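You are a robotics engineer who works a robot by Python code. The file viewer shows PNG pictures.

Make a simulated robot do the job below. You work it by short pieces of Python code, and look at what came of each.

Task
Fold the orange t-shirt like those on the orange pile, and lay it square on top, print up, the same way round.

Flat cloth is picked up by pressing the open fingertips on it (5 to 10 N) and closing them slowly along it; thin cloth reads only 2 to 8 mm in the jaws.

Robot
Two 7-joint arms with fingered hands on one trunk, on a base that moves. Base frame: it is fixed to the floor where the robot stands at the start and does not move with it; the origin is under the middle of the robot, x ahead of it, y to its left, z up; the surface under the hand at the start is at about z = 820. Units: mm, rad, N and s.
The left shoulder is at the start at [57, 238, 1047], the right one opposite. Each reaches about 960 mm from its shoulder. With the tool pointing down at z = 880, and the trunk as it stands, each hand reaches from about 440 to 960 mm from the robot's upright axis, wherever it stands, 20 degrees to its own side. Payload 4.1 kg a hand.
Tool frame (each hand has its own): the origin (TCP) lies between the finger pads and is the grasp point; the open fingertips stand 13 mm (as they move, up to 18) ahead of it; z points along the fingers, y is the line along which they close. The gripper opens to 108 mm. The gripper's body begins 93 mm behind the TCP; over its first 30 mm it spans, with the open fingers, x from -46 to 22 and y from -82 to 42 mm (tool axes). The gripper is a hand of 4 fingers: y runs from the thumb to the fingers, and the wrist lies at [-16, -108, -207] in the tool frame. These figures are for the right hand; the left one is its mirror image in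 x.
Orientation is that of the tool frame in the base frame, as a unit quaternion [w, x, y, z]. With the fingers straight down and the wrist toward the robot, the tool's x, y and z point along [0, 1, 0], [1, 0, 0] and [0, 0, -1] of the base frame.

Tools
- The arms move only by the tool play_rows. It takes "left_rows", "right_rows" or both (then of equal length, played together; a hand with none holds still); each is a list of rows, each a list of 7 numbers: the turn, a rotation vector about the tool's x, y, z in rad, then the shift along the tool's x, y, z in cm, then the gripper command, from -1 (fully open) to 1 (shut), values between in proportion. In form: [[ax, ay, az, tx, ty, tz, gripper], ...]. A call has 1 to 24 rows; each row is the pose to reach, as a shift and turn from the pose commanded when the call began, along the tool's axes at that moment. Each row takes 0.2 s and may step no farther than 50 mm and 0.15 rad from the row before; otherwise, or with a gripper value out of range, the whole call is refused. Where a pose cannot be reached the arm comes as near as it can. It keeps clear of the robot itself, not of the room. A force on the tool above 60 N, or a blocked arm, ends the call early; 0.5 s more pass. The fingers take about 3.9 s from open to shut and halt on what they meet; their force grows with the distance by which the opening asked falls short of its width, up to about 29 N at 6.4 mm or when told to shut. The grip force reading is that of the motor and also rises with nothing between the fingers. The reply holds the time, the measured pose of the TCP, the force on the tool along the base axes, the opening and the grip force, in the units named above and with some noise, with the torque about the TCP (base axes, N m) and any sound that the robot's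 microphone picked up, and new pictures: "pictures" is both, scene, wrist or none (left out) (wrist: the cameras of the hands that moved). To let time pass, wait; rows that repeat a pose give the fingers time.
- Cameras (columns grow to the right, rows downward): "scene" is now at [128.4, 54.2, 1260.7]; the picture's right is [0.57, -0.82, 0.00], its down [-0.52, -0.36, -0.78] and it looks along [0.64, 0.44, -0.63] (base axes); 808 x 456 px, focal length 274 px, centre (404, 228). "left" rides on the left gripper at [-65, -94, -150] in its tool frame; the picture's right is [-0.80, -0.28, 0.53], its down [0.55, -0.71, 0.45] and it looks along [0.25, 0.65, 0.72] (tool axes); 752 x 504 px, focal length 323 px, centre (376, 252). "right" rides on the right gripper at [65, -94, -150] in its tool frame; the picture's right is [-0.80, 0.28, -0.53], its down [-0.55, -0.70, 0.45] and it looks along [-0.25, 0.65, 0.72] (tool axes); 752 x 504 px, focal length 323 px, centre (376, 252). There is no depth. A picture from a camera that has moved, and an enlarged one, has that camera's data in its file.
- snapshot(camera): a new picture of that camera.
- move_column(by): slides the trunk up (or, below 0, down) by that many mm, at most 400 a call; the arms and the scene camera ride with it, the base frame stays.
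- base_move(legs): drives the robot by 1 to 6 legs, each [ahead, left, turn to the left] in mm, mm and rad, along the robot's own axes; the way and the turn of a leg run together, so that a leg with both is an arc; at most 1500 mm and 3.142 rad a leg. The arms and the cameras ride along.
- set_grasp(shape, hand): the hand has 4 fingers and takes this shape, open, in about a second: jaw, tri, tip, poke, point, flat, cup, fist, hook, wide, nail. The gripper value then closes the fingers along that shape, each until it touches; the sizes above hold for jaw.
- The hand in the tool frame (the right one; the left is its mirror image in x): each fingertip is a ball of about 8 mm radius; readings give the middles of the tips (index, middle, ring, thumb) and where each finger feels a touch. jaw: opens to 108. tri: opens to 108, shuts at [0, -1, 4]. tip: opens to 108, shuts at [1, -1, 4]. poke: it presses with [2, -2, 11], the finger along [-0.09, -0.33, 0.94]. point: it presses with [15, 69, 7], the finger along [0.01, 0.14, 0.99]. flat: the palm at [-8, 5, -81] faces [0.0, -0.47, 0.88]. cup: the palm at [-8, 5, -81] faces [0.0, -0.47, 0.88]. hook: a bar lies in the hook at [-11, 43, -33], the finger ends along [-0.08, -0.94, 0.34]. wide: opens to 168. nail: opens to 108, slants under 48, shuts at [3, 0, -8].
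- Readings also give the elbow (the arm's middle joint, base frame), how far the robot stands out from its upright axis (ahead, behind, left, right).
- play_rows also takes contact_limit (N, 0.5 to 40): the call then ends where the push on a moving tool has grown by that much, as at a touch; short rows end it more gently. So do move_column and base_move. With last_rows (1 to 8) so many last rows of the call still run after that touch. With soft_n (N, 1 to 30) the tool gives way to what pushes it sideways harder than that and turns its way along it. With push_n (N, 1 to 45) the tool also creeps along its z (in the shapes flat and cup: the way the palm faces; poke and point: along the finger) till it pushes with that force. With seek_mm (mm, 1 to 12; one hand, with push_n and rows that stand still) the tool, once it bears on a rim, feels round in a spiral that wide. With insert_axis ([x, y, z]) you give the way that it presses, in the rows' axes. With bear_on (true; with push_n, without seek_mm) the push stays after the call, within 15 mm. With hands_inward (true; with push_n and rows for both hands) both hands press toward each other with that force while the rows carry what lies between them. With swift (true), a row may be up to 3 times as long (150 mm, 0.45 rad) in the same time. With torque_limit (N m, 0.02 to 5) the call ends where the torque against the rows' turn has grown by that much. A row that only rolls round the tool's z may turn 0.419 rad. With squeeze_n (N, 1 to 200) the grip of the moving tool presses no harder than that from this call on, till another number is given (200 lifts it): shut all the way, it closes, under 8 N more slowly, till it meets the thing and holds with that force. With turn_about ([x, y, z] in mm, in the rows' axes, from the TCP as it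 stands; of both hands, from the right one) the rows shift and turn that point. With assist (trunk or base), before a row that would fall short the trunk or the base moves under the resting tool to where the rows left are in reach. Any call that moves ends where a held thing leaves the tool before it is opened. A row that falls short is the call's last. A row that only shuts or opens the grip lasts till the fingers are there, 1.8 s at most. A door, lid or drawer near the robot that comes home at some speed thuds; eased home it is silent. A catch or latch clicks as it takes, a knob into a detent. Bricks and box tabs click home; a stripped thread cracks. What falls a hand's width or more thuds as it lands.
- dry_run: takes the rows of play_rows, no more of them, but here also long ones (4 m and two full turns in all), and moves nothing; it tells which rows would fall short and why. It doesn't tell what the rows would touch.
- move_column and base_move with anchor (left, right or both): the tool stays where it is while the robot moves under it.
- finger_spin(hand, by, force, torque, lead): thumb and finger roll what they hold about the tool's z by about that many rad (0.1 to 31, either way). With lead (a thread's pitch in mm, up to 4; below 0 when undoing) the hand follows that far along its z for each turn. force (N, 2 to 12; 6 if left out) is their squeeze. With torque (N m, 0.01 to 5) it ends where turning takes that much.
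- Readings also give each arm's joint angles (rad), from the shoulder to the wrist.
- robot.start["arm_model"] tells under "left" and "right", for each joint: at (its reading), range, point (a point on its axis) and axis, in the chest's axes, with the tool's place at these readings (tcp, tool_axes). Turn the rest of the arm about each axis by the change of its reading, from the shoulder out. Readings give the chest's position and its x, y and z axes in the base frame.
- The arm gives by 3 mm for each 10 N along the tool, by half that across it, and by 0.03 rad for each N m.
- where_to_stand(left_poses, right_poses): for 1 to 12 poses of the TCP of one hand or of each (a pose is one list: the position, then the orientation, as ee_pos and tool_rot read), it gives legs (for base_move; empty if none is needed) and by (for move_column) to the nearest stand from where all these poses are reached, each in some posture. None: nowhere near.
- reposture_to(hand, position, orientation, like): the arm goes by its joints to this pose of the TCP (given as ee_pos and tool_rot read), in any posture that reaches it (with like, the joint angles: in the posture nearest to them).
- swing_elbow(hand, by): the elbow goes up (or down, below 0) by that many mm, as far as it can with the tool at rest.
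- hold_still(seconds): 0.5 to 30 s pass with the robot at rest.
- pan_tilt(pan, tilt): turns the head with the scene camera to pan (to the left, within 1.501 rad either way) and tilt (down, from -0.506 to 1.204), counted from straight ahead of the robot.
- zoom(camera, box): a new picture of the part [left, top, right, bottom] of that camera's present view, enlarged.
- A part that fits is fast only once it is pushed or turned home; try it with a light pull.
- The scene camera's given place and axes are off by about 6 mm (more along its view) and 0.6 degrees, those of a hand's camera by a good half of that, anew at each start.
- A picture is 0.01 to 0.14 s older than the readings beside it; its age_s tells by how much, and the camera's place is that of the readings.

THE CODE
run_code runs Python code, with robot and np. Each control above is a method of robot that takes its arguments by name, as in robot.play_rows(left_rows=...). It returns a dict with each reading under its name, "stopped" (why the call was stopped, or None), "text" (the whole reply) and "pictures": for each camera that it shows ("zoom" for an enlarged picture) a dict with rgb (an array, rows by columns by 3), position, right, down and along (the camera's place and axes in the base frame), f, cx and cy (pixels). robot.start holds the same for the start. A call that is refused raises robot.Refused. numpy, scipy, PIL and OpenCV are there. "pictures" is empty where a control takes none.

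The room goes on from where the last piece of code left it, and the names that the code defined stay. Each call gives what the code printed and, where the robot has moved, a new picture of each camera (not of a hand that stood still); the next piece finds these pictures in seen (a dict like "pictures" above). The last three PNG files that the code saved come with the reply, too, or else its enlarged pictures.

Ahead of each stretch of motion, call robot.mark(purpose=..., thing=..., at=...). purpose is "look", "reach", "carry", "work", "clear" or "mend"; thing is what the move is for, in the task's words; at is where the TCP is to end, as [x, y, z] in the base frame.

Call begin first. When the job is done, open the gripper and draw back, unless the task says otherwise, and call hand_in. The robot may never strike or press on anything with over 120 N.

Request:
begin()

```text
The code runs in /workdir/runs/start0.
time: 0.0
left_ee_pos: [383.3, 518.5, 1168.6]
left_tool_rot: [0.0, 0.707, 0.707, 0.0]
left_force: [0.0, 0.0, 0.0]
left_moment: [0.0, 0.0, 0.0]
left_opening: 107.8
left_gripper_force: 0.0
left_shape: jaw
left_fingertips: [[-8.5, 61.1, 4.7], [10.5, 61.9, 4.1], [28.0, 61.7, -0.3], [7.3, -61.4, 1.7]]
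left_joint angles: [-0.621, 1.709, 1.511, 2.025, 1.854, -1.71, 0.522]
left_elbow: [41.0, 612.0, 1135.0]
right_ee_pos: [686.4, 99.6, 1076.5]
right_tool_rot: [0.0, 0.708, 0.706, -0.001]
right_force: [0.0, 0.0, 0.0]
right_moment: [0.0, 0.0, 0.0]
right_opening: 108.0
right_gripper_force: 0.0
right_shape: jaw
right_fingertips: [[8.2, 61.1, 3.8], [-10.1, 62.3, 4.0], [-27.7, 62.6, -0.2], [-7.0, -61.4, 1.6]]
right_joint angles: [1.911, 0.452, -1.152, 1.073, -1.874, 1.543, -2.129]
right_elbow: [446.9, -217.0, 1213.1]
trunk travel left (down, up): [-550.0, 390.0]
robot x, y, heading: [0.8, -1.6, -0.002]
stands out: [770.0, 290.0, 690.0, 310.0]
chest position: [3.4, 2.5, 1042.7]
chest axes: [[1.0, 0.0, -0.0032], [0.0, 1.0, -0.0024], [0.0032, 0.0024, 1.0]]
head pan, tilt: [0.604, 0.679]
at 0 s; pictures: scene, right, left
```

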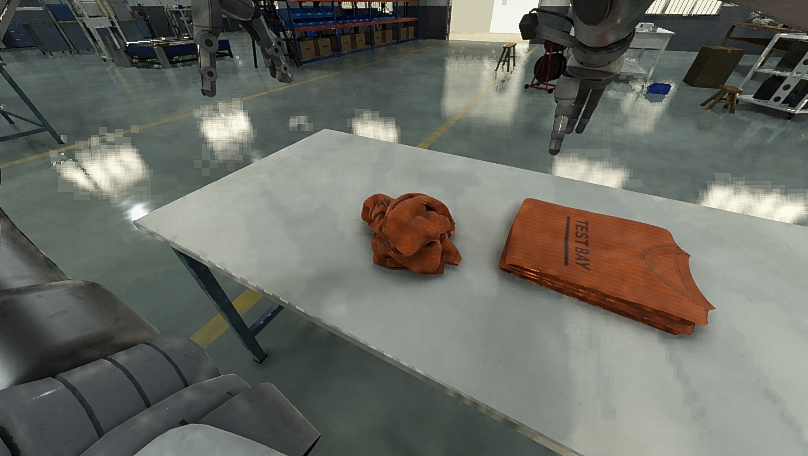

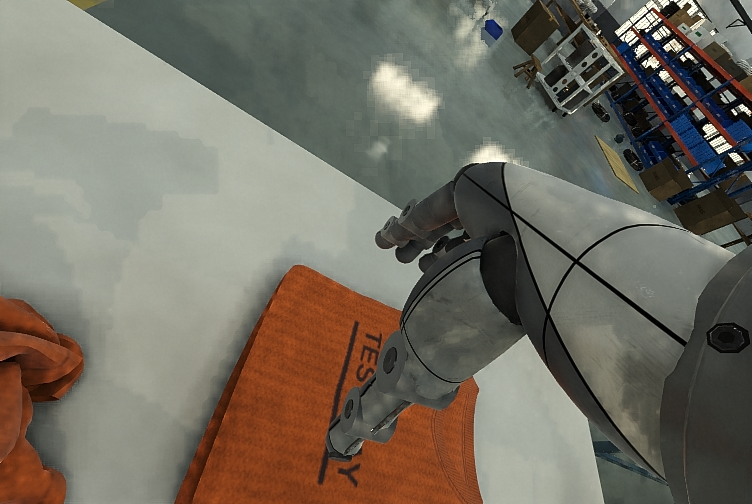

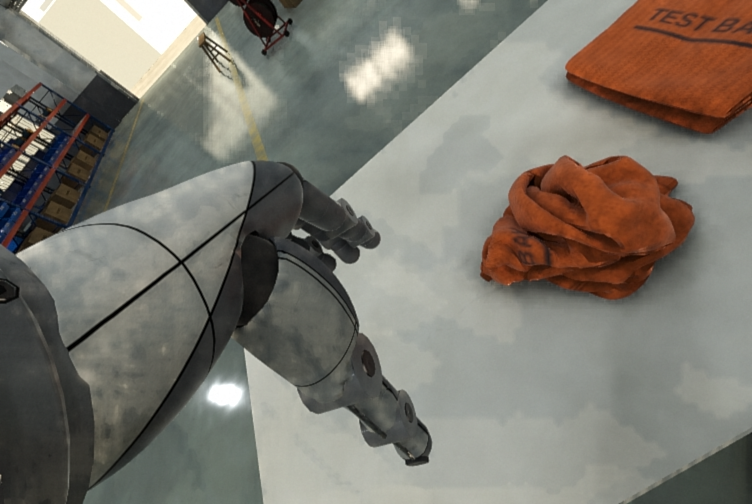

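```python
import numpy as np, json
from PIL import Image
print(robot.start.keys())
print(robot.start["arm_model"])
for k,p in robot.start["pictures"].items():
    print(k,{a:(b if a!='rgb' else b.shape) for a,b in p.items()})
z1=robot.zoom(camera="scene",box=[480,170,740,350])
Image.fromarray(z1["pictures"]["zoom"]["rgb"]).save("z1.png")
z2=robot.zoom(camera="scene",box=[340,170,490,290])
Image.fromarray(z2["pictures"]["zoom"]["rgb"]).save("z2.png")
z3=robot.zoom(camera="left",box=[460,130,710,320])
Image.fromarray(z3["pictures"]["zoom"]["rgb"]).save("z3.png")
print(z1["text"])
```

```text
dict_keys(['stopped', 'text', 'time', 'left_ee_pos', 'left_tool_rot', 'left_force', 'left_moment', 'left_opening', 'left_gripper_force', 'left_shape', 'left_fingertips', 'left_joint angles', 'left_elbow', 'right_ee_pos', 'right_tool_rot', 'right_force', 'right_moment', 'right_opening', 'right_gripper_force', 'right_shape', 'right_fingertips', 'right_joint angles', 'right_elbow', 'trunk travel left (down, up)', 'robot x, y, heading', 'stands out', 'chest position', 'chest axes', 'head pan, tilt', 'pictures', 'arm_model'])
{'left': {'at': [-0.62064, 1.70833, 1.51163, 2.02388, 1.85389, -1.71112, 0.52203], 'range': [[-1.15192, 2.96706], [-0.40143, 2.56563], [-2.56563, 2.56563], [0.03491, 2.51327], [-2.86234, 2.86234], [-2.00713, 2.00713], [-3.00197, 3.00197]], 'point': [[66.6, 163.2, 0.9], [54.0, 235.6, 4.9], [43.1, 348.3, 24.2], [37.3, 608.9, 93.9], [106.2, 583.3, 176.0], [266.2, 528.3, 337.3], [299.5, 528.5, 293.6]], 'axis': [[0.001, -0.9546, -0.2978], [0.8153, 0.1732, -0.5525], [0.0946, -0.9812, -0.1679], [0.7801, 0.1779, -0.5998], [-0.5974, 0.4963, -0.6299], [-0.3962, -0.8656, -0.3062], [-0.6067, -0.0035, 0.7949]], 'slides': [False, False, False, False, False, False, False], 'tcp': [375.7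, 513.0, 131.0], 'tool_axes': [[-0.0001, 1.0, 0.0043], [1.0, 0.0001, 0.0062], [0.0062, 0.0043, -1.0]]}, 'right': {'at': [1.91079, 0.45152, -1.15104, 1.07303, -1.87413, 1.5427, -2.12895], 'range': [[-1.15192, 2.96706], [-0.40143, 2.56563], [-2.56563, 2.56563], [0.03491, 2.51327], [-2.86234, 2.86234], [-2.00713, 2.00713], [-3.00197, 3.00197]], 'point': [[66.6, -168.1, 0.1], [87.0, -233.2, 27.7], [194.0, -238.7, 69.4], [443.2, -220.3, 171.1], [515.5, -147.1, 210.8], [570.0, 77.6, 245.2], [603.4, 77.8, 201.4]], 'axis': [[-0.0009, -0.956, 0.2933], [0.3364, -0.2765, -0.9002], [0.9308, -0.0477, 0.3624], [-0.3655, -0.1386, 0.9204], [0.4389, 0.8464, 0.3017], [-0.6742, 0.5322, -0.5122], [0.6061, 0.0024, -0.7954]], 'slides': [False, False, False, False, False, False, False], 'tcp': [679.4, 94.5, 38.9], 'tool_axes': [[0.0009, 1.0, 0.0038], [1.0, -0.0009, 0.0054], [0.0054, 0.0038, -1.0]]}}
scene {'position': array([ 128.4,   54.2, 1260.7]), 'right': array([ 5.681e-01, -8.229e-01,  1.000e-04]), 'down': array([-0.5195, -0.3587, -0.7755]), 'along': array([ 0.6383,  0.4405, -0.6313]), 'f': 273.8, 'cx': 404.0, 'cy': 228.0, 'age_s': 0.052, 'rgb': (456, 808, 3)}
right {'position': array([ 593.8,  165.2, 1227.7]), 'right': array([ 0.2821, -0.7982,  0.5324]), 'down': array([-0.707 , -0.548 , -0.4471]), 'along': array([ 0.6485, -0.2502, -0.7189]), 'f': 322.9, 'cx': 376.0, 'cy': 252.0, 'age_s': 0.043, 'rgb': (504, 752, 3)}
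left {'position': array([ 289.2,  453.4, 1319.4]), 'right': array([-0.2835, -0.7975, -0.5324]), 'down': array([-0.7054,  0.5496, -0.4476]), 'along': array([ 0.6496,  0.2486, -0.7184]), 'f': 322.9, 'cx': 376.0, 'cy': 252.0, 'age_s': 0.048, 'rgb': (504, 752, 3)}
2.53 times; it has an f, cx and cy of its own
at 0 s; pictures: z1.png, z2.png, z3.png
```

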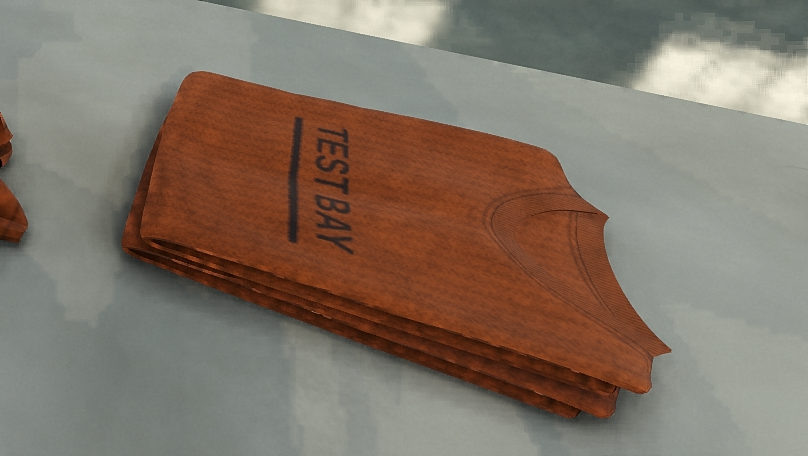

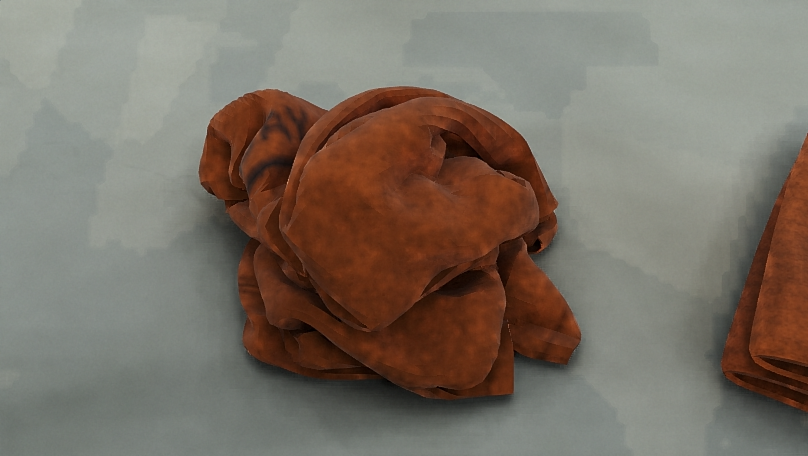

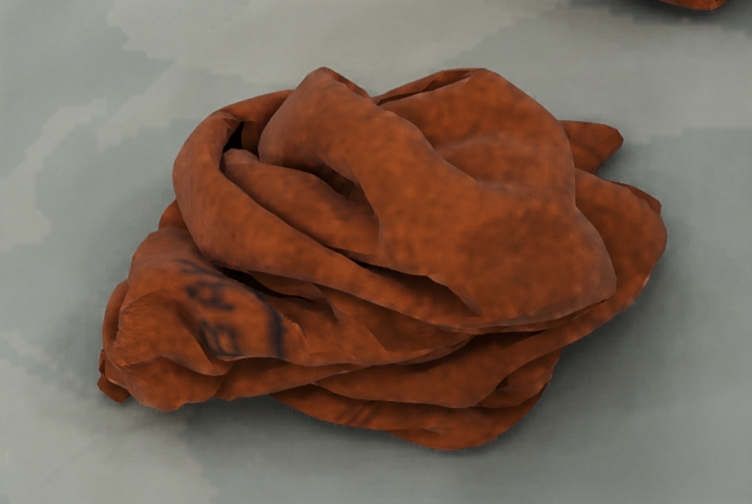

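```python
import cv2
from scipy.spatial.transform import Rotation as Rot, Slerp
def ray(p,u,v):
    d=p['along']+(u-p['cx'])/p['f']*p['right']+(v-p['cy'])/p['f']*p['down']
    return d/np.linalg.norm(d)
def hit(p,u,v,z=820):
    d=ray(p,u,v); t=(z-p['position'][2])/d[2]
    return p['position']+t*d
def proj(p,P):
    P=np.asarray(P,float)-p['position']
    zc=P@p['along']
    return np.stack([p['cx']+p['f']*(P@p['right'])/zc,p['cy']+p['f']*(P@p['down'])/zc],-1)
def tri(*obs):
    A=np.zeros((3,3));b=np.zeros(3)
    for p,u,v in obs:
        d=ray(p,u,v);M=np.eye(3)-np.outer(d,d);A+=M;b+=M@p['position']
    X=np.linalg.solve(A,b)
    res=[np.linalg.norm(np.cross(X-p['position'],ray(p,u,v))) for p,u,v in obs]
    return X.round(1),np.round(res,1)
def topview(p,z=820,xr=(250,1100),yr=(-600,1000),s=0.8,grid=100,name=None):
    # picture: up = +x, left = +y
    H=int((xr[1]-xr[0])*s);W=int((yr[1]-yr[0])*s)
    X=xr[1]-np.arange(H)[:,None]/s+np.zeros((1,W));Y=yr[1]-np.arange(W)[None,:]/s+np.zeros((H,1))
    P=np.stack([X,Y,np.full_like(X,z)],-1)
    uv=proj(p,P).astype(np.float32)
    bad=((P-p['position'])@p['along'])<1
    uv[bad]=-100
    im=cv2.remap(p['rgb'],uv[...,0],uv[...,1],cv2.INTER_CUBIC)
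    im=np.ascontiguousarray(im)
    if grid:
        ov=im.copy()
        for x in range(int(np.ceil(xr[0]/grid))*grid,int(xr[1])+1,grid):
            r=int((xr[1]-x)*s);cv2.line(ov,(0,r),(W,r),(0,255,255),1);cv2.putText(im,str(x),(2,r-2),0,0.4,(255,255,0),1);cv2.putText(ov,str(x),(2,r-2),0,0.4,(255,255,0),1)
        for y in range(int(np.ceil(yr[0]/grid))*grid,int(yr[1])+1,grid):
            c=int((yr[1]-y)*s);cv2.line(ov,(c,0),(c,H),(0,255,255),1);cv2.putText(im,str(y),(c+2,12),0,0.4,(255,255,0),1);cv2.putText(ov,str(y),(c+2,12),0,0.4,(255,255,0),1)
        im=cv2.addWeighted(im,0.7,ov,0.3,0)
    if name: Image.fromarray(im).save(name)
    return im
S0=robot.start["pictures"]
topview(S0['scene'],name='t1.png',yr=(-600,1200),s=0.7)
topview(S0['left'],name='t2.png',yr=(-600,1200),s=0.7)
topview(S0['right'],name='t3.png',yr=(-600,1200),s=0.7)
for uv in [(134,223),(324,129),(808,226),(570,456)]: print(hit(S0['scene'],*uv))
```

```text
[190.92494995 952.77567445 820.        ]
[ 957.43049608 1072.21449386  820.        ]
[1171.40559936 -489.08922639  820.        ]
[318.24986186 -69.03825278 820.        ]
at 0 s; pictures: t1.png, t2.png, t3.png
```

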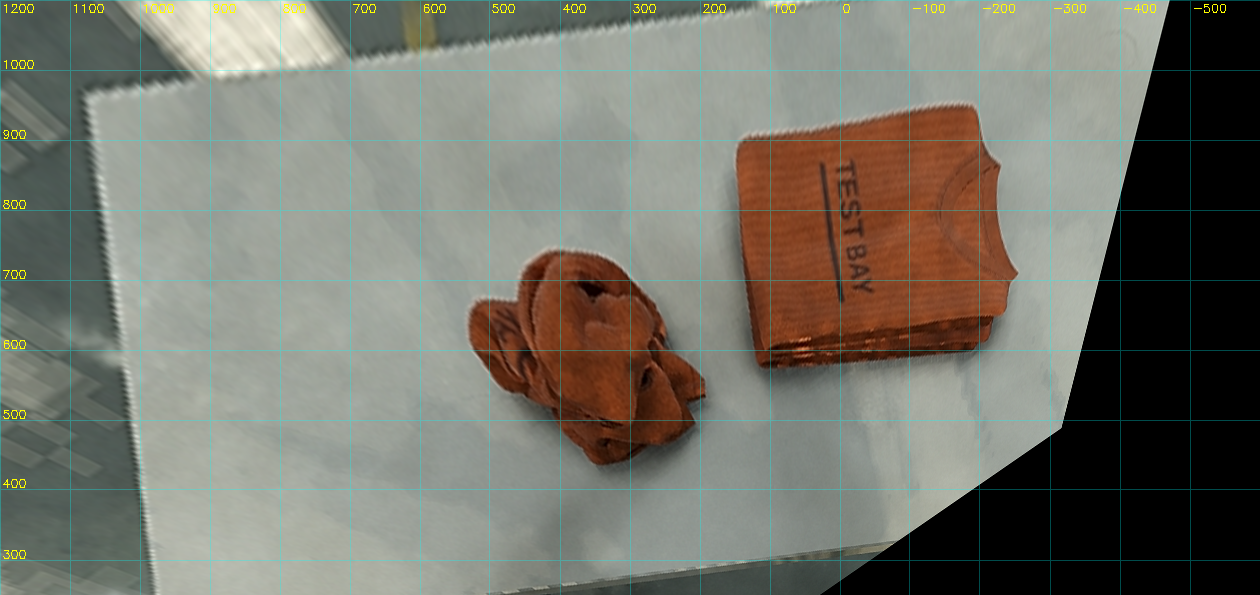

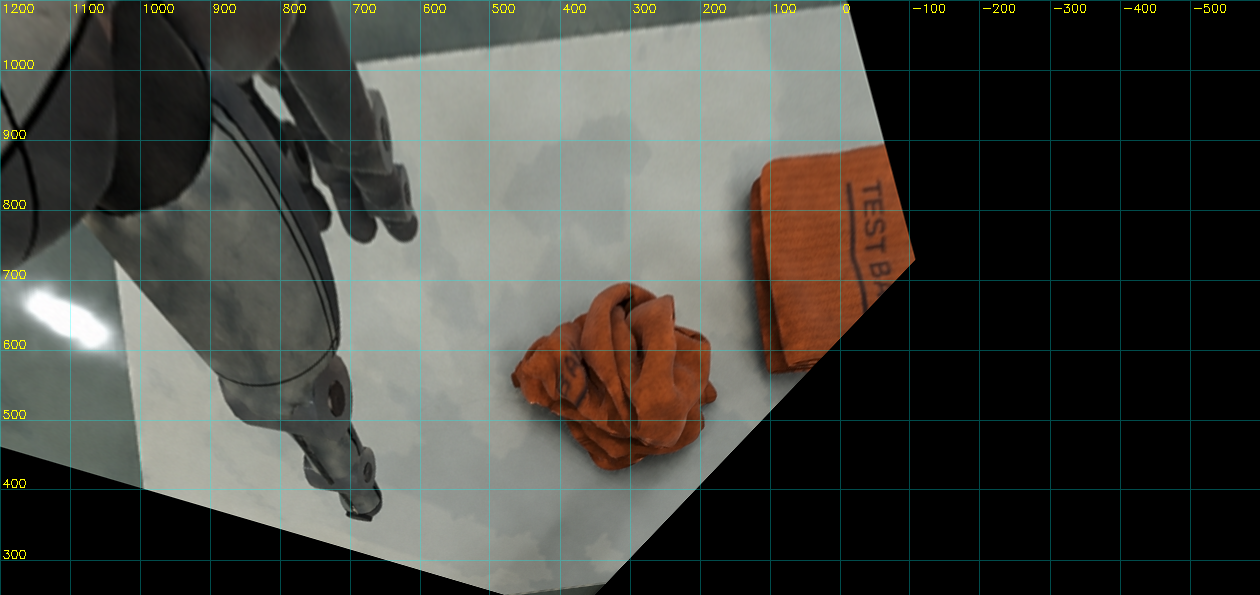

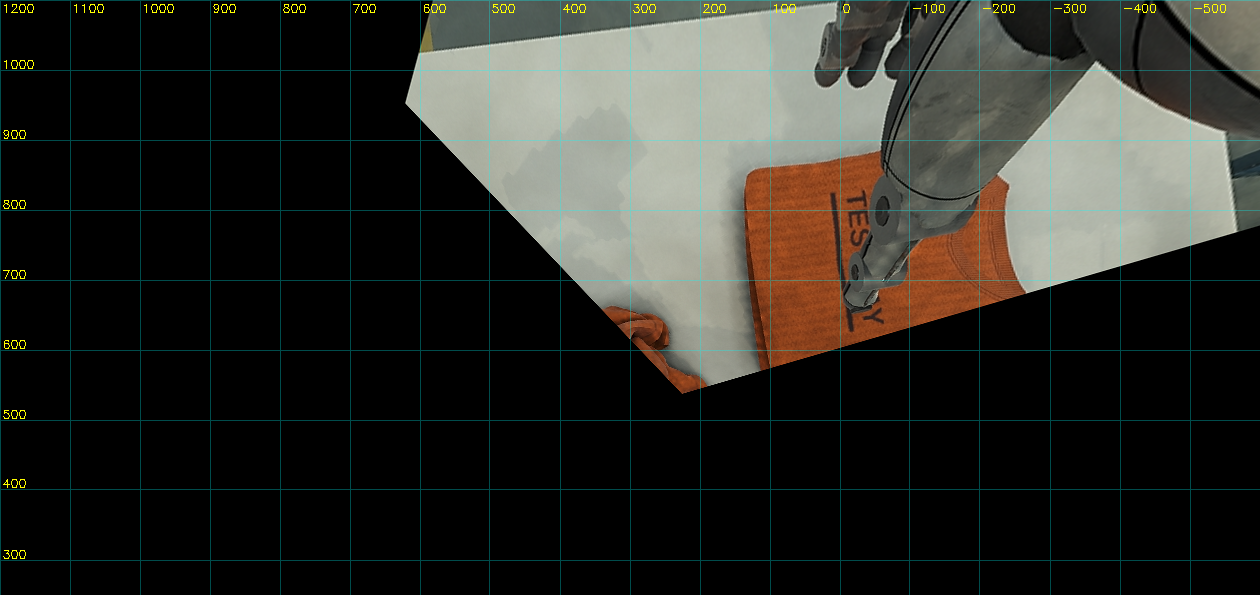

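```python
def zoom(cam,box,name):
    z=robot.zoom(camera=cam,box=[int(b) for b in box])["pictures"]["zoom"]
    Image.fromarray(z["rgb"]).save(name); return z
za=zoom("scene",[490,235,610,305],"z1.png")
zb=zoom("scene",[610,270,730,340],"z2.png")
zc=zoom("left",[555,0,752,140],"z3.png")
```

```text
at 0 s; pictures: z1.png, z2.png, z3.png
```

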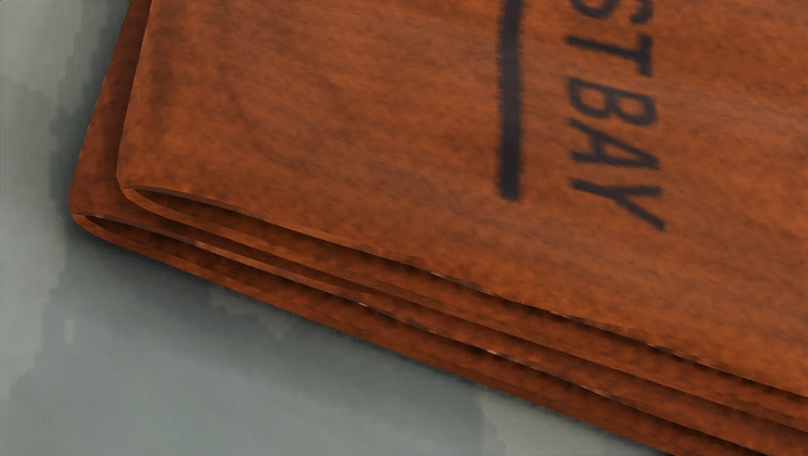

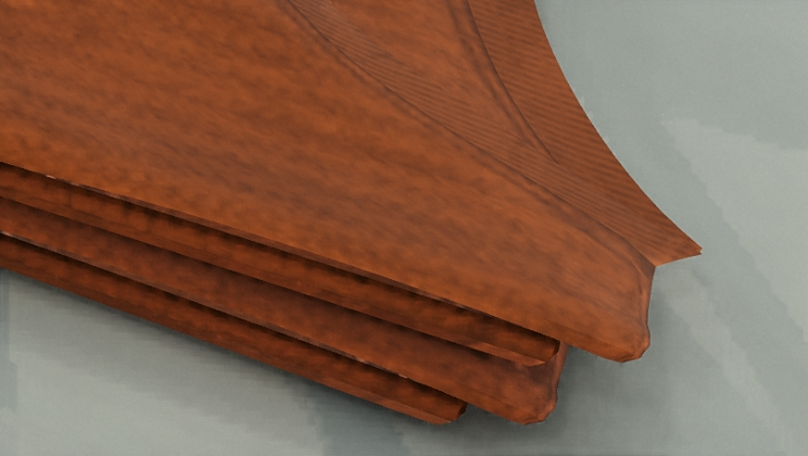

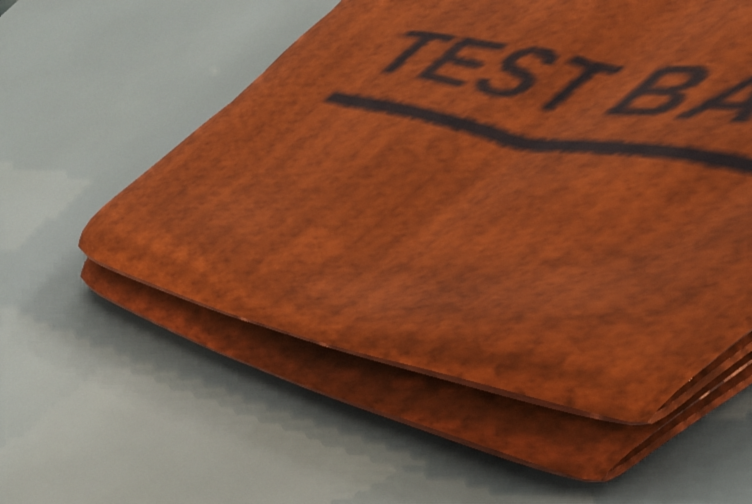

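```python
zs=z1["pictures"]["zoom"]
zr=zoom("right",[170,240,500,504],"z1.png")
print('line end far', tri((zs,299,118),(zc,327,97),(S0['right'],356,322)))
print('line end near', tri((zs,293,241),(S0['right'],321,484)))
print('near-left corner top', tri((za,120,185),(zc,652,421)))
print('near-left corner low', tri((za,73,213),(zc,605,478)))
print('far-left corner top', tri((zs,192,73),(zc,80,243),(S0['right'],294,266)))
zl=z3["pictures"]["zoom"]; zh=z2["pictures"]["zoom"]
print('heap tip', tri((zh,572,358),(zl,622,140)))
print('heap top corner', tri((zh,368,330),(zl,613,290)))
print('heap top corner2', tri((zh,533,190),(zl,325,70)))
for z in (850,860,870):
    print(z,[hit(zs,*uv,z=z).round(0)[:2].tolist() for uv in [(192,73),(141,238),(648,392),(553,152),(670,350),(607,217),(488,215),(299,118),(293,241)]])
```

```text
line end far (array([798.4,  26.9, 859.7]), array([1.1, 2.8, 2.2]))
line end near (array([6.236e+02, 6.000e-01, 8.582e+02]), array([1.3, 1.3]))
near-left corner top (array([556.6, 102. , 859.2]), array([1.4, 1.4]))
near-left corner low (array([558. , 112.6, 839. ]), array([1.2, 1.2]))
far-left corner top (array([822.7, 134.9, 857.4]), array([1.3, 3.4, 2.3]))
heap tip (array([522.9, 186.3, 835. ]), array([1.9, 1.9]))
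heap top corner (array([441.5, 266.2, 880.9]), array([0.4, 0.4]))
heap top corner2 (array([633.3, 262.6, 859.4]), array([8.4, 8.4]))
850 [[838.0, 137.0], [567.0, 102.0], [619.0, -216.0], [892.0, -177.0], [670.0, -233.0], [811.0, -210.0], [758.0, -128.0], [815.0, 27.0], [633.0, 1.0]]
860 [[820.0, 135.0], [556.0, 101.0], [607.0, -209.0], [873.0, -171.0], [657.0, -226.0], [795.0, -203.0], [742.0, -123.0], [798.0, 28.0], [620.0, 2.0]]
870 [[803.0, 133.0], [545.0, 100.0], [595.0, -203.0], [855.0, -166.0], [644.0, -219.0], [778.0, -197.0], [727.0, -119.0], [782.0, 29.0], [608.0, 3.0]]
at 0 s; pictures: z1.png
```

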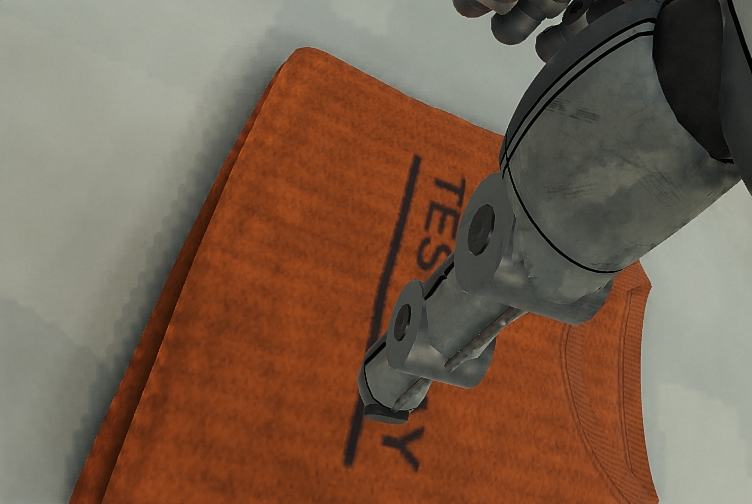

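```python
import time
a=zoom("left",[470,205,590,300],"z1.png")
b=zoom("left",[590,150,710,250],"z2.png")
c=zoom("right",[0,285,150,504],"z3.png")
```

```text
at 0 s; pictures: z1.png, z2.png, z3.png
```

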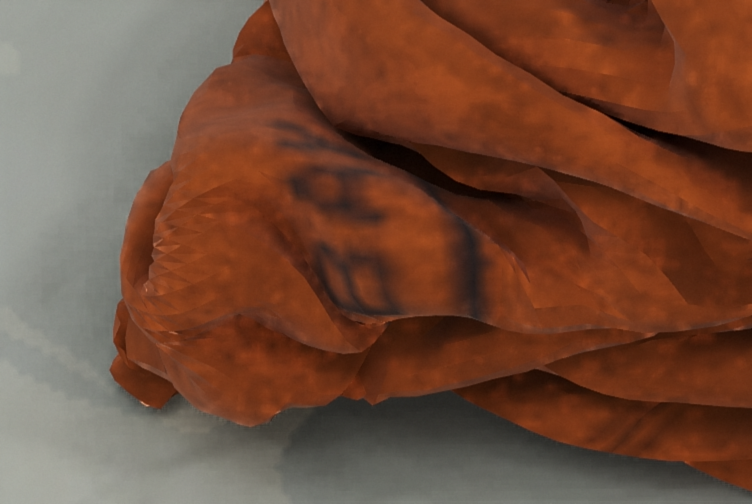

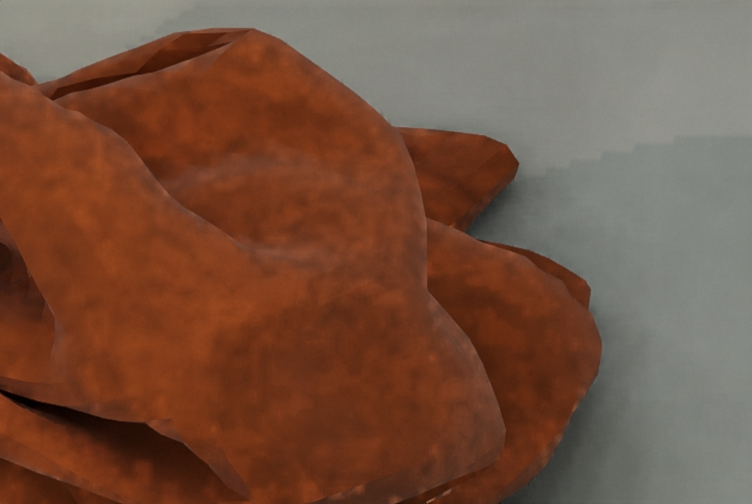

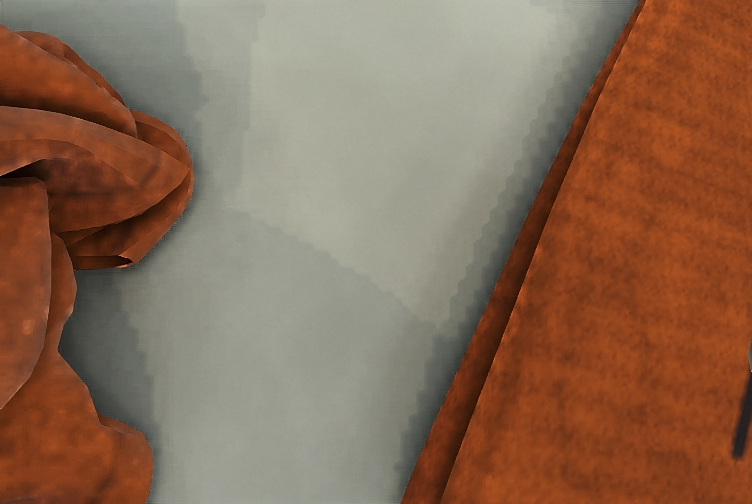

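```python
def enh(z,name,g=1.7):
    im=z['rgb'].astype(float)/255
    im=np.clip(im*g,0,1)**0.85
    Image.fromarray((im*255).astype(np.uint8)).save(name)
a2=robot.zoom(camera="scene",box=[355,185,435,235])["pictures"]["zoom"];enh(a2,'z1.png')
b2=robot.zoom(camera="scene",box=[395,230,475,280])["pictures"]["zoom"];enh(b2,'z2.png')
c2=robot.zoom(camera="scene",box=[390,188,470,240])["pictures"]["zoom"];enh(c2,'z3.png')
```

```text
at 0 s; pictures: z1.png, z2.png, z3.png
```

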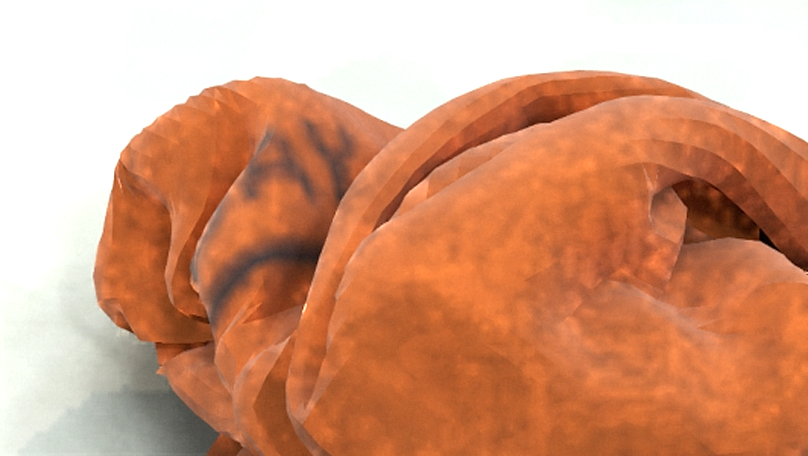

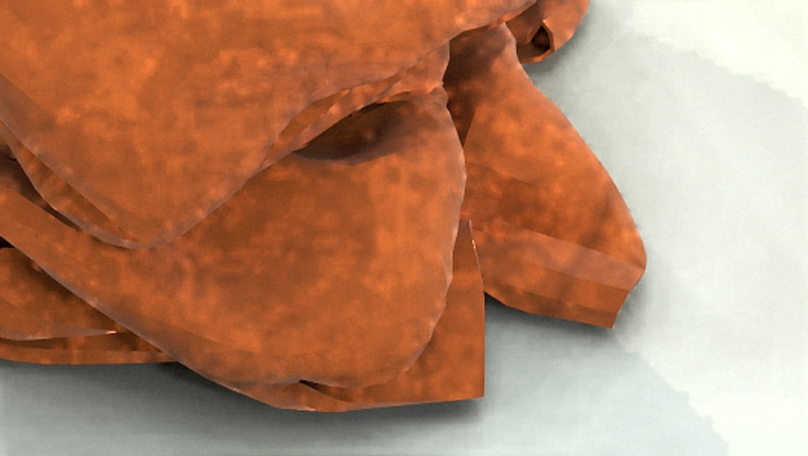

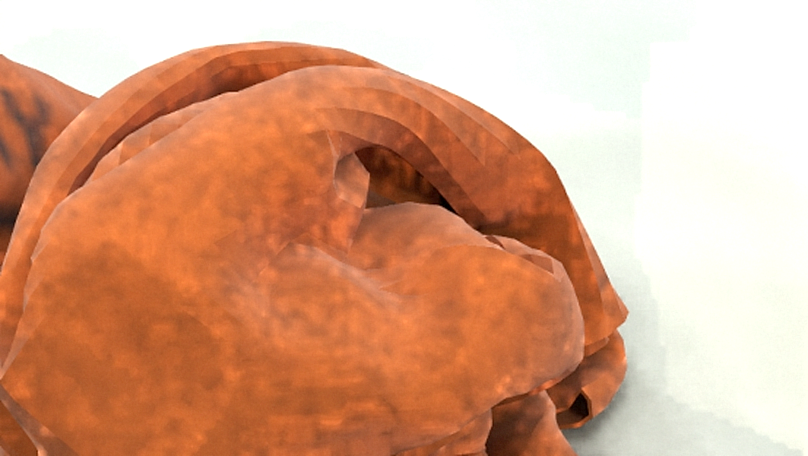

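```python
from scipy.optimize import least_squares
# table edges from scene picture
g=cv2.cvtColor(S0['scene']['rgb'],cv2.COLOR_RGB2GRAY).astype(float)
def edgepts(p0,p1,n=25,sgn=1):
    out=[]
    for t in np.linspace(0.05,0.95,n):
        u=int(round(p0[0]+t*(p1[0]-p0[0])));v=p0[1]+(u-p0[0])/(p1[0]-p0[0])*(p1[1]-p0[1])
        vs=np.arange(int(v)-4,min(int(v)+6,455));d=sgn*np.diff(g[vs,u]);k=np.argmax(d)
        out.append(hit(S0['scene'],u,vs[k]+1.0))
    return np.array(out)
for nm,a_,b_,sg in [('far',(324,129),(690,203),1),('near',(134,223),(570,450),-1)]:
    E=edgepts(a_,b_,sgn=sg);c_=np.polyfit(E[:,1],E[:,0],1);print(nm,np.degrees(np.arctan(-c_[0])),c_[1])
AM=robot.start['arm_model']
def fk(side,q,full=False):
    m=AM[side];R=np.eye(3);t=np.zeros(3);pts=[]
    for i in range(7):
        p=np.array(m['point'][i]);a=np.array(m['axis'][i]);a=a/np.linalg.norm(a)
        pts.append(R@p+t)
        Ri=Rot.from_rotvec(a*(q[i]-m['at'][i])).as_matrix()
        t=R@(p-Ri@p)+t;R=R@Ri
    P=R@np.array(m['tcp'])+t;Rt=R@np.array(m['tool_axes']).T
    return (P,Rt,np.array(pts)) if full else (P,Rt)
def ik(side,P,R,q0,w=0.0):
    lo,hi=np.array(AM[side]['range']).T;q0=np.clip(q0,lo+.06,hi-.06)
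    def f(q):
        p,r=fk(side,q)
        return np.r_[(p-P)/100,Rot.from_matrix(r@R.T).as_rotvec()*3,0.01*(q-q0)]
    s=least_squares(f,q0,bounds=(lo+.05,hi-.05),max_nfev=60)
    e=s.fun;return s.x,np.linalg.norm(e[:3])*100,np.linalg.norm(e[3:6])/3
RD=np.array([[0,1,0],[1,0,0],[0,0,-1.]]).T
def Rz(a): return Rot.from_euler('z',a,degrees=True).as_matrix()
def ori(yaw=0,tilt=0,roll=0):
    # yaw about vertical (0: wrist toward robot), tilt>0: fingers swing forward (along tool y), roll>0: fingers swing to tool +x
    return Rz(yaw)@Rot.from_euler('y',-tilt,degrees=True).as_matrix()@Rot.from_euler('x',roll,degrees=True).as_matrix()@RD
qL=np.array(AM['left']['at']);qR=np.array(AM['right']['at'])
t0=time.time()
for ch in (1043,1250,1430):
  print('chest',ch)
  for x in (350,450,600,750,850,950):
    row=''
    for y in (-400,-200,0,200):
        s=''
        for yaw in (-45,0,45,90):
            q,e,er=ik('right',np.array([x,y,830.-ch]),ori(yaw),qR)
            s+='#' if e<3 and er<.02 else '.'
        row+=' '+s
    print(x,row)
print(time.time()-t0)
```

```text
far 7.49742622789229 1101.1255867298971
near 7.694455095929799 315.82996189361086
chest 1043
350  .##. .... ###. ####
450  ##.. ###. ###. ###.
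600  ##.. ##.. #### ###.
750  ##.. ##.. ##.# .#..
850  #... ##.. .#.. ....
950  .... .... .... ....
chest 1250
350  ###. #.## #### ####
450  ###. #### #### ###.
600  ###. #### #### ####
750  ###. ##.# ##.. ....
850  #... ##.. .... ....
950  .... .... .... ....
chest 1430
350  #### #.## ##.# .###
450  #### #.## #### .###
600  #### #### #### .##.
750  #... ##.. .... ....
850  .... .... .... ....
950  .... .... .... ....
9.526092052459717
at 0 s; pictures: none, as the robot has not moved
```

```python
TH=7.6;RT=Rz(TH)
def B(p): return RT@np.asarray(p,float)
def T(p): return RT.T@np.asarray(p,float)
def tcam(p):
    q=dict(p)
    for k in ('position','right','down','along'): q[k]=RT.T@np.asarray(p[k],float)
    return q
ST=dict(robot.start)
def upd(r):
    global ST
    for k,v in r.items():
        if k not in('pictures',): ST[k]=v
    return r
def q2R(q): return Rot.from_quat([q[1],q[2],q[3],q[0]]).as_matrix()
def R2q(R):
    x,y,z,w=Rot.from_matrix(R).as_quat();return [w,x,y,z]
def pose(side): return T(ST[side+'_ee_pos']),RT.T@q2R(ST[side+'_tool_rot'])
def stand():
    x,y,h=ST['robot x, y, heading'];p=T([x,y,0]);return p[0],p[1],np.degrees(h)-TH
def show(r=None):
    if r is not None and r.get('stopped'): print('STOPPED',r['stopped'])
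    print('t',ST['time'],'stand',np.round(stand(),1),'chest z',ST['chest position'][2])
    for s in('left','right'):
        P,R=pose(s)
        print(s,P.round(0),'z',R[:,2].round(2),'y',R[:,1].round(2),'F',T(ST[s+'_force']).round(1),'open',ST[s+'_opening'],'gf',ST[s+'_gripper_force'],'elb',T(ST[s+'_elbow']).round(0),'q',np.round(ST[s+'_joint angles'],2))
def leg_to(u,v,h=0):
    u0,v0,h0=stand();dh=np.radians(h-h0)
    d=Rz(-h0-np.degrees(dh)/2)@np.array([u-u0,v-v0,0])
    k=1 if abs(dh)<1e-4 else (dh/2)/np.sin(dh/2)
    return [float(d[0]*k),float(d[1]*k),float(dh)]
def snap(cam='scene'): return tcam(robot.snapshot(camera=cam)['pictures'][cam])
def zoom(cam,box,name=None,g=1.25):
    z=tcam(robot.zoom(camera=cam,box=[int(b) for b in box])["pictures"]["zoom"])
    if name: enh(z,name,g)
    return z
robot.mark(purpose="reach",thing="orange t-shirt",at=B([686,550,1076]).tolist())
r=upd(robot.base_move(legs=[leg_to(0,450)]));show(r)
r=upd(robot.pan_tilt(pan=0.0,tilt=0.75));print(r['text'])
sc=tcam(r['pictures']['scene'])
topview(sc,name='t1.png',xr=(200,1150),yr=(-400,1050),s=0.8)
```

```text
t 2.8 stand [2.300e+00 4.532e+02 1.000e-01] chest z 1042.8
left [ 379.  973. 1169.] z [-0. -0. -1.] y [ 1.  0. -0.] F [-0.3  0.8  0.3] open 107.8 gf 0.0 elb [  38. 1064. 1136.] q [-0.62  1.71  1.51  2.02  1.86 -1.71  0.53]
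right [ 683.  555. 1077.] z [-0. -0. -1.] y [ 1.  0. -0.] F [-0.6  1.9 -0.4] open 108.0 gf 0.0 elb [ 446.  235. 1213.] q [ 1.91  0.46 -1.15  1.08 -1.87  1.54 -2.13]
time: 4.2
left_ee_pos: [247.9, 1013.4, 1168.6]
left_tool_rot: [0.0, 0.657, 0.754, -0.001]
left_force: [-1.9, -0.7, 0.3]
left_moment: [0.11, -0.43, -0.01]
left_opening: 107.8
left_gripper_force: 0.1
left_shape: jaw
left_fingertips: [[-8.5, 61.1, 4.7], [10.5, 61.9, 4.1], [28.0, 61.7, -0.3], [7.3, -61.4, 1.7]]
left_joint angles: [-0.62, 1.709, 1.511, 2.023, 1.855, -1.712, 0.522]
left_elbow: [-104.0, 1059.0, 1135.0]
right_ee_pos: [604.9, 639.3, 1076.5]
right_tool_rot: [0.0, 0.658, 0.753, -0.001]
right_force: [1.6, 1.3, -0.6]
right_moment: [-0.08, 0.09, -0.05]
right_opening: 108.0
right_gripper_force: 0.0
right_shape: jaw
right_fingertips: [[8.2, 61.1, 3.8], [-10.1, 62.3, 4.0], [-27.7, 62.6, -0.2], [-7.0, -61.4, 1.6]]
right_joint angles: [1.911, 0.45, -1.152, 1.072, -1.873, 1.543, -2.131]
right_elbow: [411.0, 293.0, 1213.0]
trunk travel left (down, up): [-550.0, 390.0]
robot x, y, heading: [-62.8, 448.7, 0.134]
stands out: [770.0, 290.0, 690.0, 310.0]
chest position: [-58.6, 450.8, 1042.7]
chest axes: [[0.9908, 0.1351, -0.0032], [-0.1351, 0.9908, -0.0023], [0.0029, 0.0027, 1.0]]
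head pan, tilt: [-0.002, 0.752]
at 4 s; pictures: scene, right, left, t1.png
```

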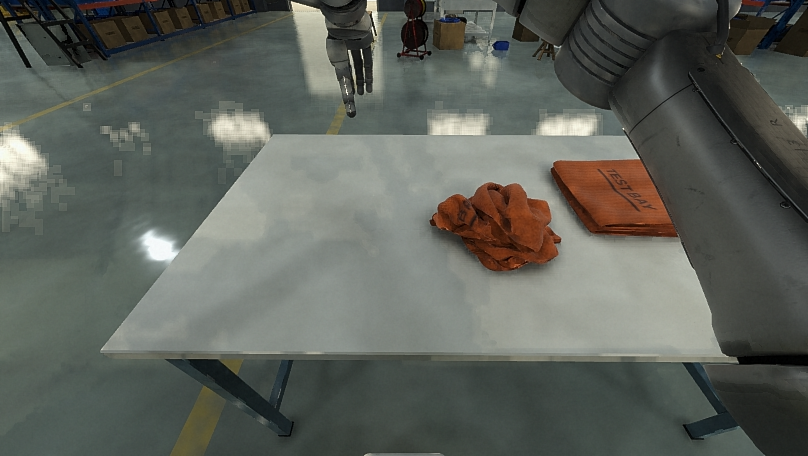

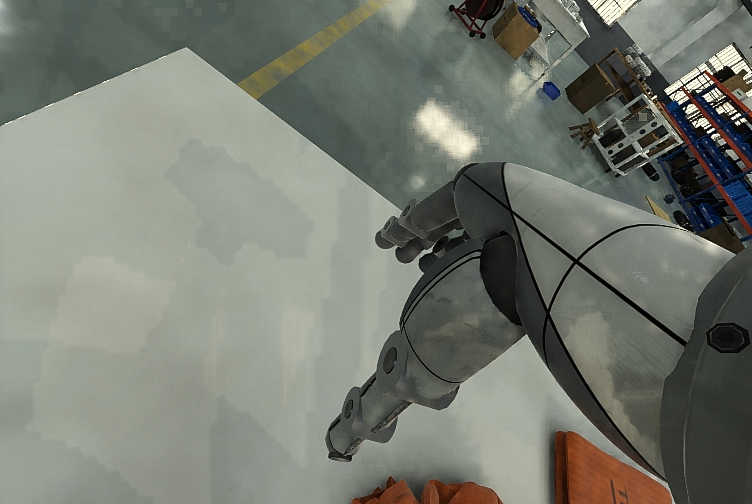

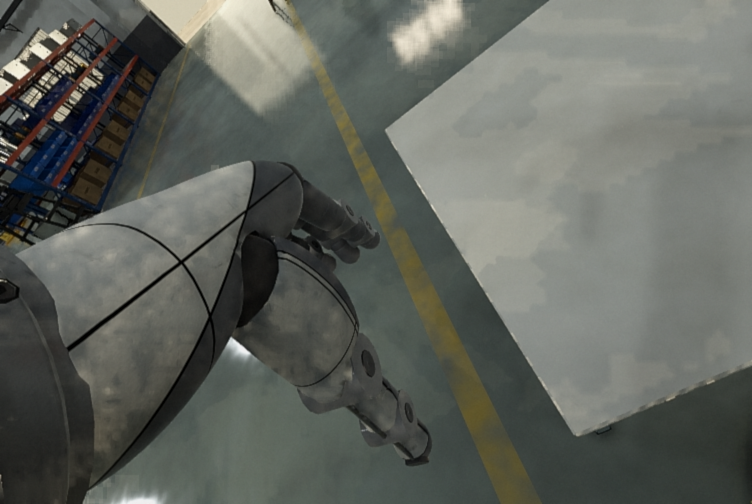

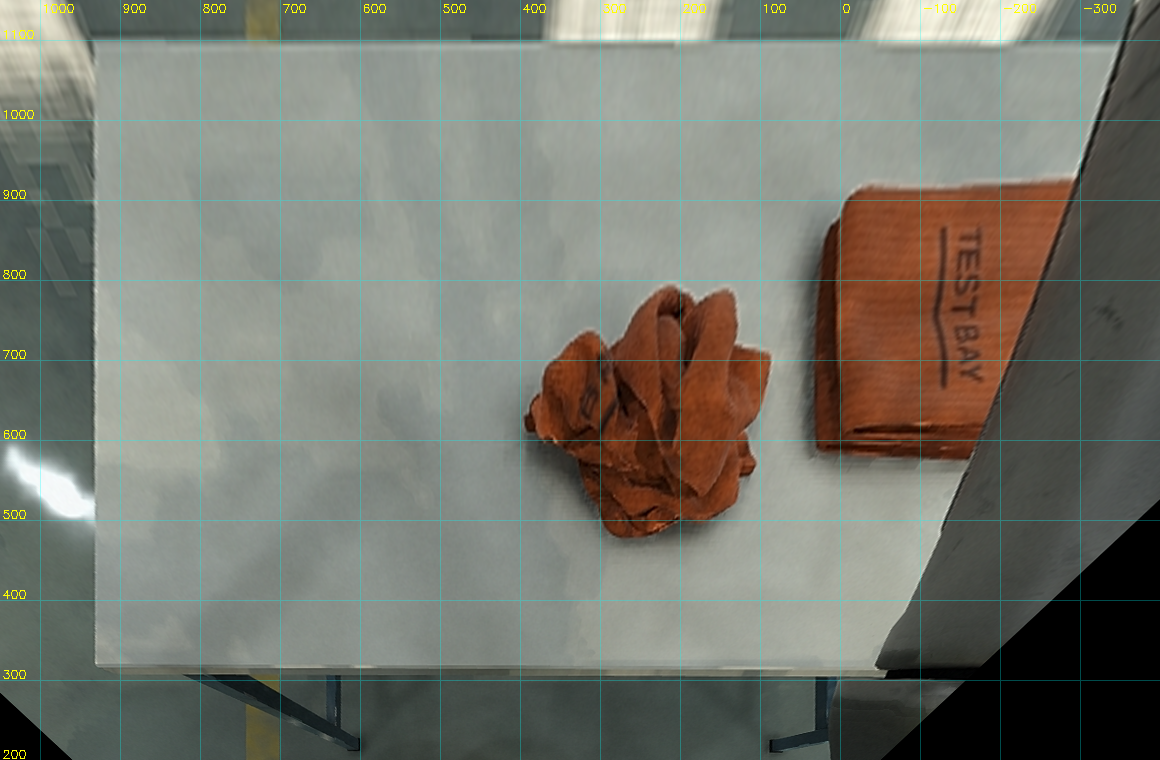

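```python
h1=zoom('scene',[410,175,580,280],'z1.png')
h2=zoom('scene',[420,188,520,250],'z2.png')
print(sc['position'])
```

```text
[ 139.34974273  455.37028801 1254.4       ]
at 4 s; pictures: z1.png, z2.png
```

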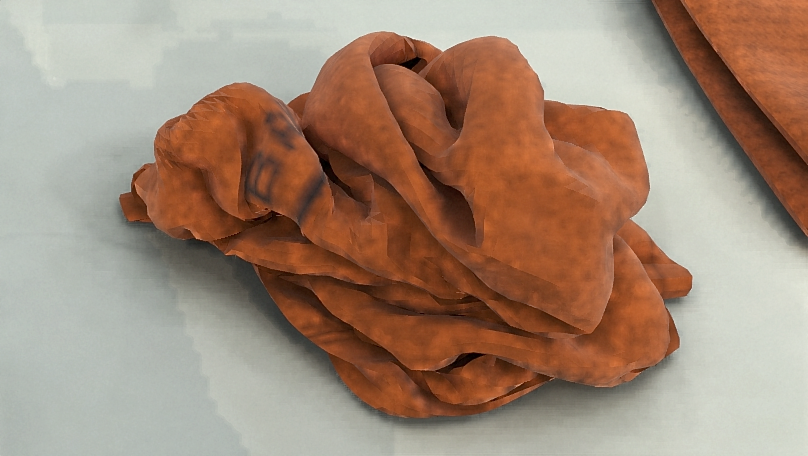

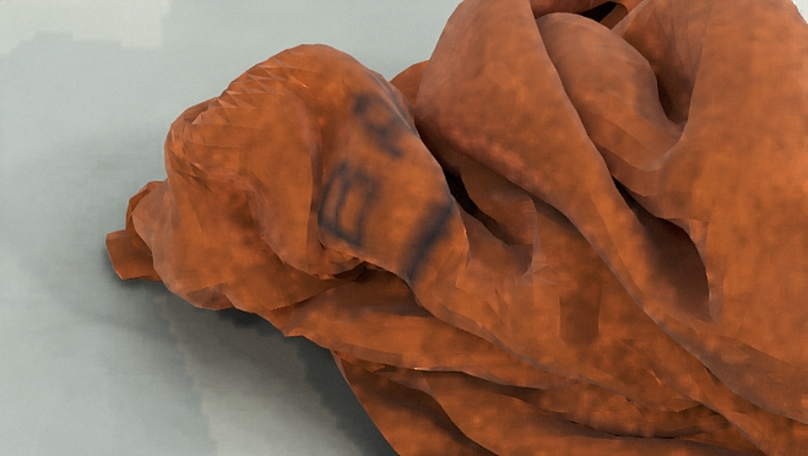

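```python
A_=tcam(a);A2=tcam(a2)
print('collar tip',tri((h2,122,278),(A_,152,407)))
print('ridge',tri((h2,178,150),(A_,152,290),(A2,122,170)))
print('B',tri((h2,345,205),(A_,355,280)))
print('A',tri((h2,380,125),(A_,335,192),(A2,280,165)))
print('lobe near',tri((h2,215,308),(A_,255,425),(A2,115,325)))
print('top',tri((h2,300,47),(A_,235,62),(A2,255,78)))
def chest():
    return T(ST['chest position']),RT.T@np.array(ST['chest axes']).T
def ikT(side,P,R,q0=None,dch=(0,0,0)):
    c,Rc=chest();c=c+np.array(dch)
    if q0 is None:q0=np.array(ST[side+'_joint angles'])
    return ik(side,Rc.T@(np.array(P,float)-c),Rc.T@R,q0)
def links(side,q,dch=(0,0,0)):
    c,Rc=chest();P,R,pts=fk(side,q,True);return (pts@Rc.T+c+np.array(dch))
for s in('left','right'):
    P,R=fk(s,ST[s+'_joint angles']);c,Rc=chest();print(Rc@P+c,pose(s)[0])
q=None
for P,o,d in [([600,350,840],ori(0),0),([560,420,1000],ori(0,20),200),([560,450,1550],ori(30,50),390),([560,450,1600],ori(60,80),390)]:
    q,e,er=ikT('right',P,o,q,(0,0,d));print(q.round(2),e,er,links('right',q,(0,0,d))[[3,5]].round(0))
```

```text
collar tip (array([598.9, 390.8, 829.2]), array([1.2, 1.2]))
ridge (array([593.5, 376.7, 884.2]), array([3.4, 7.1, 5.4]))
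B (array([559.9, 335.6, 892.9]), array([2.4, 2.4]))
A (array([579., 324., 905.]), array([3.1, 3.2, 2.1]))
lobe near (array([566.2, 370.3, 847.6]), array([1.9, 2.4, 0.6]))
top (array([604.2, 335.7, 919.7]), array([12.7, 19.4,  7.9]))
[ 376.14243715  968.83467224 1171.33426852] [ 379.75095831  971.71146935 1168.6       ]
[ 680.38498397  551.61370313 1078.60213509] [ 684.13779059  553.68220442 1076.5       ]
[ 1.46  0.95 -1.27  1.92 -2.12  1.36 -1.79] 0.004528012491956939 1.6822369461052232e-05 [[ 414.   14. 1096.]
 [ 492.  334. 1047.]]
[ 1.4   0.7  -1.35  2.18 -2.65  1.67 -1.4 ] 0.01383472992140228 2.7191879917486748e-05 [[ 450.   86. 1242.]
 [ 387.  404. 1158.]]
[ 1.76  1.13 -1.    2.25 -2.42  1.08 -1.76] 0.004104114168253085 1.8513582278885685e-05 [[ 360.  -12. 1601.]
 [ 371.  322. 1600.]]
[ 1.11  1.04 -0.49  2.14 -2.81  0.25 -1.82] 0.004467653131683119 2.4590739457473738e-05 [[ 362.  -51. 1417.]
 [ 463.  249. 1529.]]
at 4 s; pictures: none, as the robot has not moved
```

```python
from scipy.interpolate import PchipInterpolator
GR={'left':-1.0,'right':-1.0}
def gv(mm): return float(np.clip(1-2*mm/108,-1,1))
def plan(paths,step=42,rstep=0.125,ease=True,n=None):
    # paths: side -> list of (P,R,g); all lists of the same length; returns side -> list of (P,R,g) rows
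    W={}
    for s,w in paths.items():
        P,R=pose(s);l=[(P,R,GR[s])]
        for p,r_,g_ in w:
            l.append((l[-1][0] if p is None else np.array(p,float),l[-1][1] if r_ is None else r_,l[-1][2] if g_ is None else g_))
        W[s]=l
    K=len(next(iter(W.values())))
    d=[max(max(np.linalg.norm(l[i+1][0]-l[i][0])/step,Rot.from_matrix(l[i+1][1]@l[i][1].T).magnitude()/rstep,0.3) for l in W.values()) for i in range(K-1)]
    t=np.r_[0,np.cumsum(d)];tt=np.linspace(0,t[-1],600);D={}
    for s,l in W.items():
        f=PchipInterpolator(t,np.array([x[0] for x in l])) if K>2 else (lambda x,l=l:l[0][0]+np.outer(np.atleast_1d(x)/t[-1],l[1][0]-l[0][0]))
        D[s]=(f,Slerp(t,Rot.from_matrix([x[1] for x in l])),[x[2] for x in l])
    c=np.zeros(599)
    for s,(f,sl,g_) in D.items():
        Pp=f(tt);Rr=sl(np.clip(tt,0,t[-1]))
        c=np.maximum(c,np.maximum(np.linalg.norm(np.diff(Pp,axis=0),axis=1)/step,(Rr[1:]*Rr[:-1].inv()).magnitude()/rstep))
    c=np.r_[0,np.cumsum(c+1e-6)]
    N=n or max(1,int(np.ceil(c[-1]+(1.2 if ease and c[-1]>1.5 else 0))))
    w=np.ones(N)
    if ease and N>=4: w[0]=.55;w[-1]=.45;w[-2]=.85
    ts=np.clip(np.interp(np.cumsum(w)/w.sum()*c[-1],c,tt),0,t[-1])
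    return {s:[(f(np.array([x]))[0],sl(x).as_matrix(),float(np.interp(x,t,g_))) for x in ts] for s,(f,sl,g_) in D.items()}
def torows(seq,P0,R0):
    return [[*Rot.from_matrix(R0.T@R).as_rotvec().tolist(),*(R0.T@(P-P0)/10).tolist(),float(np.clip(g_,-1,1))] for P,R,g_ in seq]
def play(pl,quiet=False,**kw):
    N=len(next(iter(pl.values())));ref={s:pose(s) for s in pl};k=int(np.ceil(N/24));cuts=np.linspace(0,N,k+1).round().astype(int)
    for i,j in zip(cuts[:-1],cuts[1:]):
        args={s+'_rows':torows(pl[s][i:j],*ref[s]) for s in pl}
        r=upd(robot.play_rows(**args,**kw))
        for s in pl: ref[s]=pl[s][j-1][:2];GR[s]=pl[s][j-1][2]
        if r['stopped']: break
    ex=[l for l in r['text'].split('\n') if not any(l.startswith(k_+':') for k_ in r)]
    if ex: print(ex)
    if not quiet: show(r)
    return r
def dry(pl):
    N=len(next(iter(pl.values())));idx=np.unique(np.linspace(0,N-1,min(N,24)).round().astype(int))
    r=robot.dry_run(**{s+'_rows':torows([pl[s][i] for i in idx],*pose(s)) for s in pl});print('dry:',r['text']);return r
def go(left=None,right=None,step=42,rstep=0.125,n=None,ease=True,**kw):
    return play(plan({s:w for s,w in(('left',left),('right',right)) if w},step,rstep,ease,n),**kw)
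def grip(n=3,quiet=False,**g_):
    kw={k:g_.pop(k) for k in list(g_) if k not in('left','right')}
    return play({s:[(*pose(s),v)]*n for s,v in g_.items()},quiet=quiet,**kw)
def mark(purpose,at,thing="orange t-shirt"): robot.mark(purpose=purpose,thing=thing,at=[float(x) for x in B(at)])
pl=plan({'right':[([600,385,975],ori(0),-1),([592,370,925],ori(0),-1)]});dry(pl)
mark('reach',[592,370,848])
r=play(pl)
```

```text
dry: every row is in reach
right fingertips at the last pose, as now bent (base frame): [[596.0, 461.0, 922.0], [599.0, 442.0, 922.0], [602.0, 425.0, 926.0], [477.0, 429.0, 924.0]]
t 6.7 stand [-3.000e+00  4.531e+02  1.000e-01] chest z 1042.7
left [ 380.  972. 1169.] z [-0. -0. -1.] y [ 1.  0. -0.] F [-0.8 -1.2  1.2] open 107.8 gf 0.1 elb [  37. 1064. 1135.] q [-0.62  1.71  1.51  2.02  1.85 -1.71  0.52]
right [591. 369. 926.] z [-0. -0. -1.] y [ 1.  0. -0.] F [0.5 1.1 0.2] open 108.0 gf 0.0 elb [ 413.   27. 1143.] q [ 1.59  0.95 -1.2   1.9  -1.96  1.46 -1.83]
at 7 s; pictures: scene, right
```

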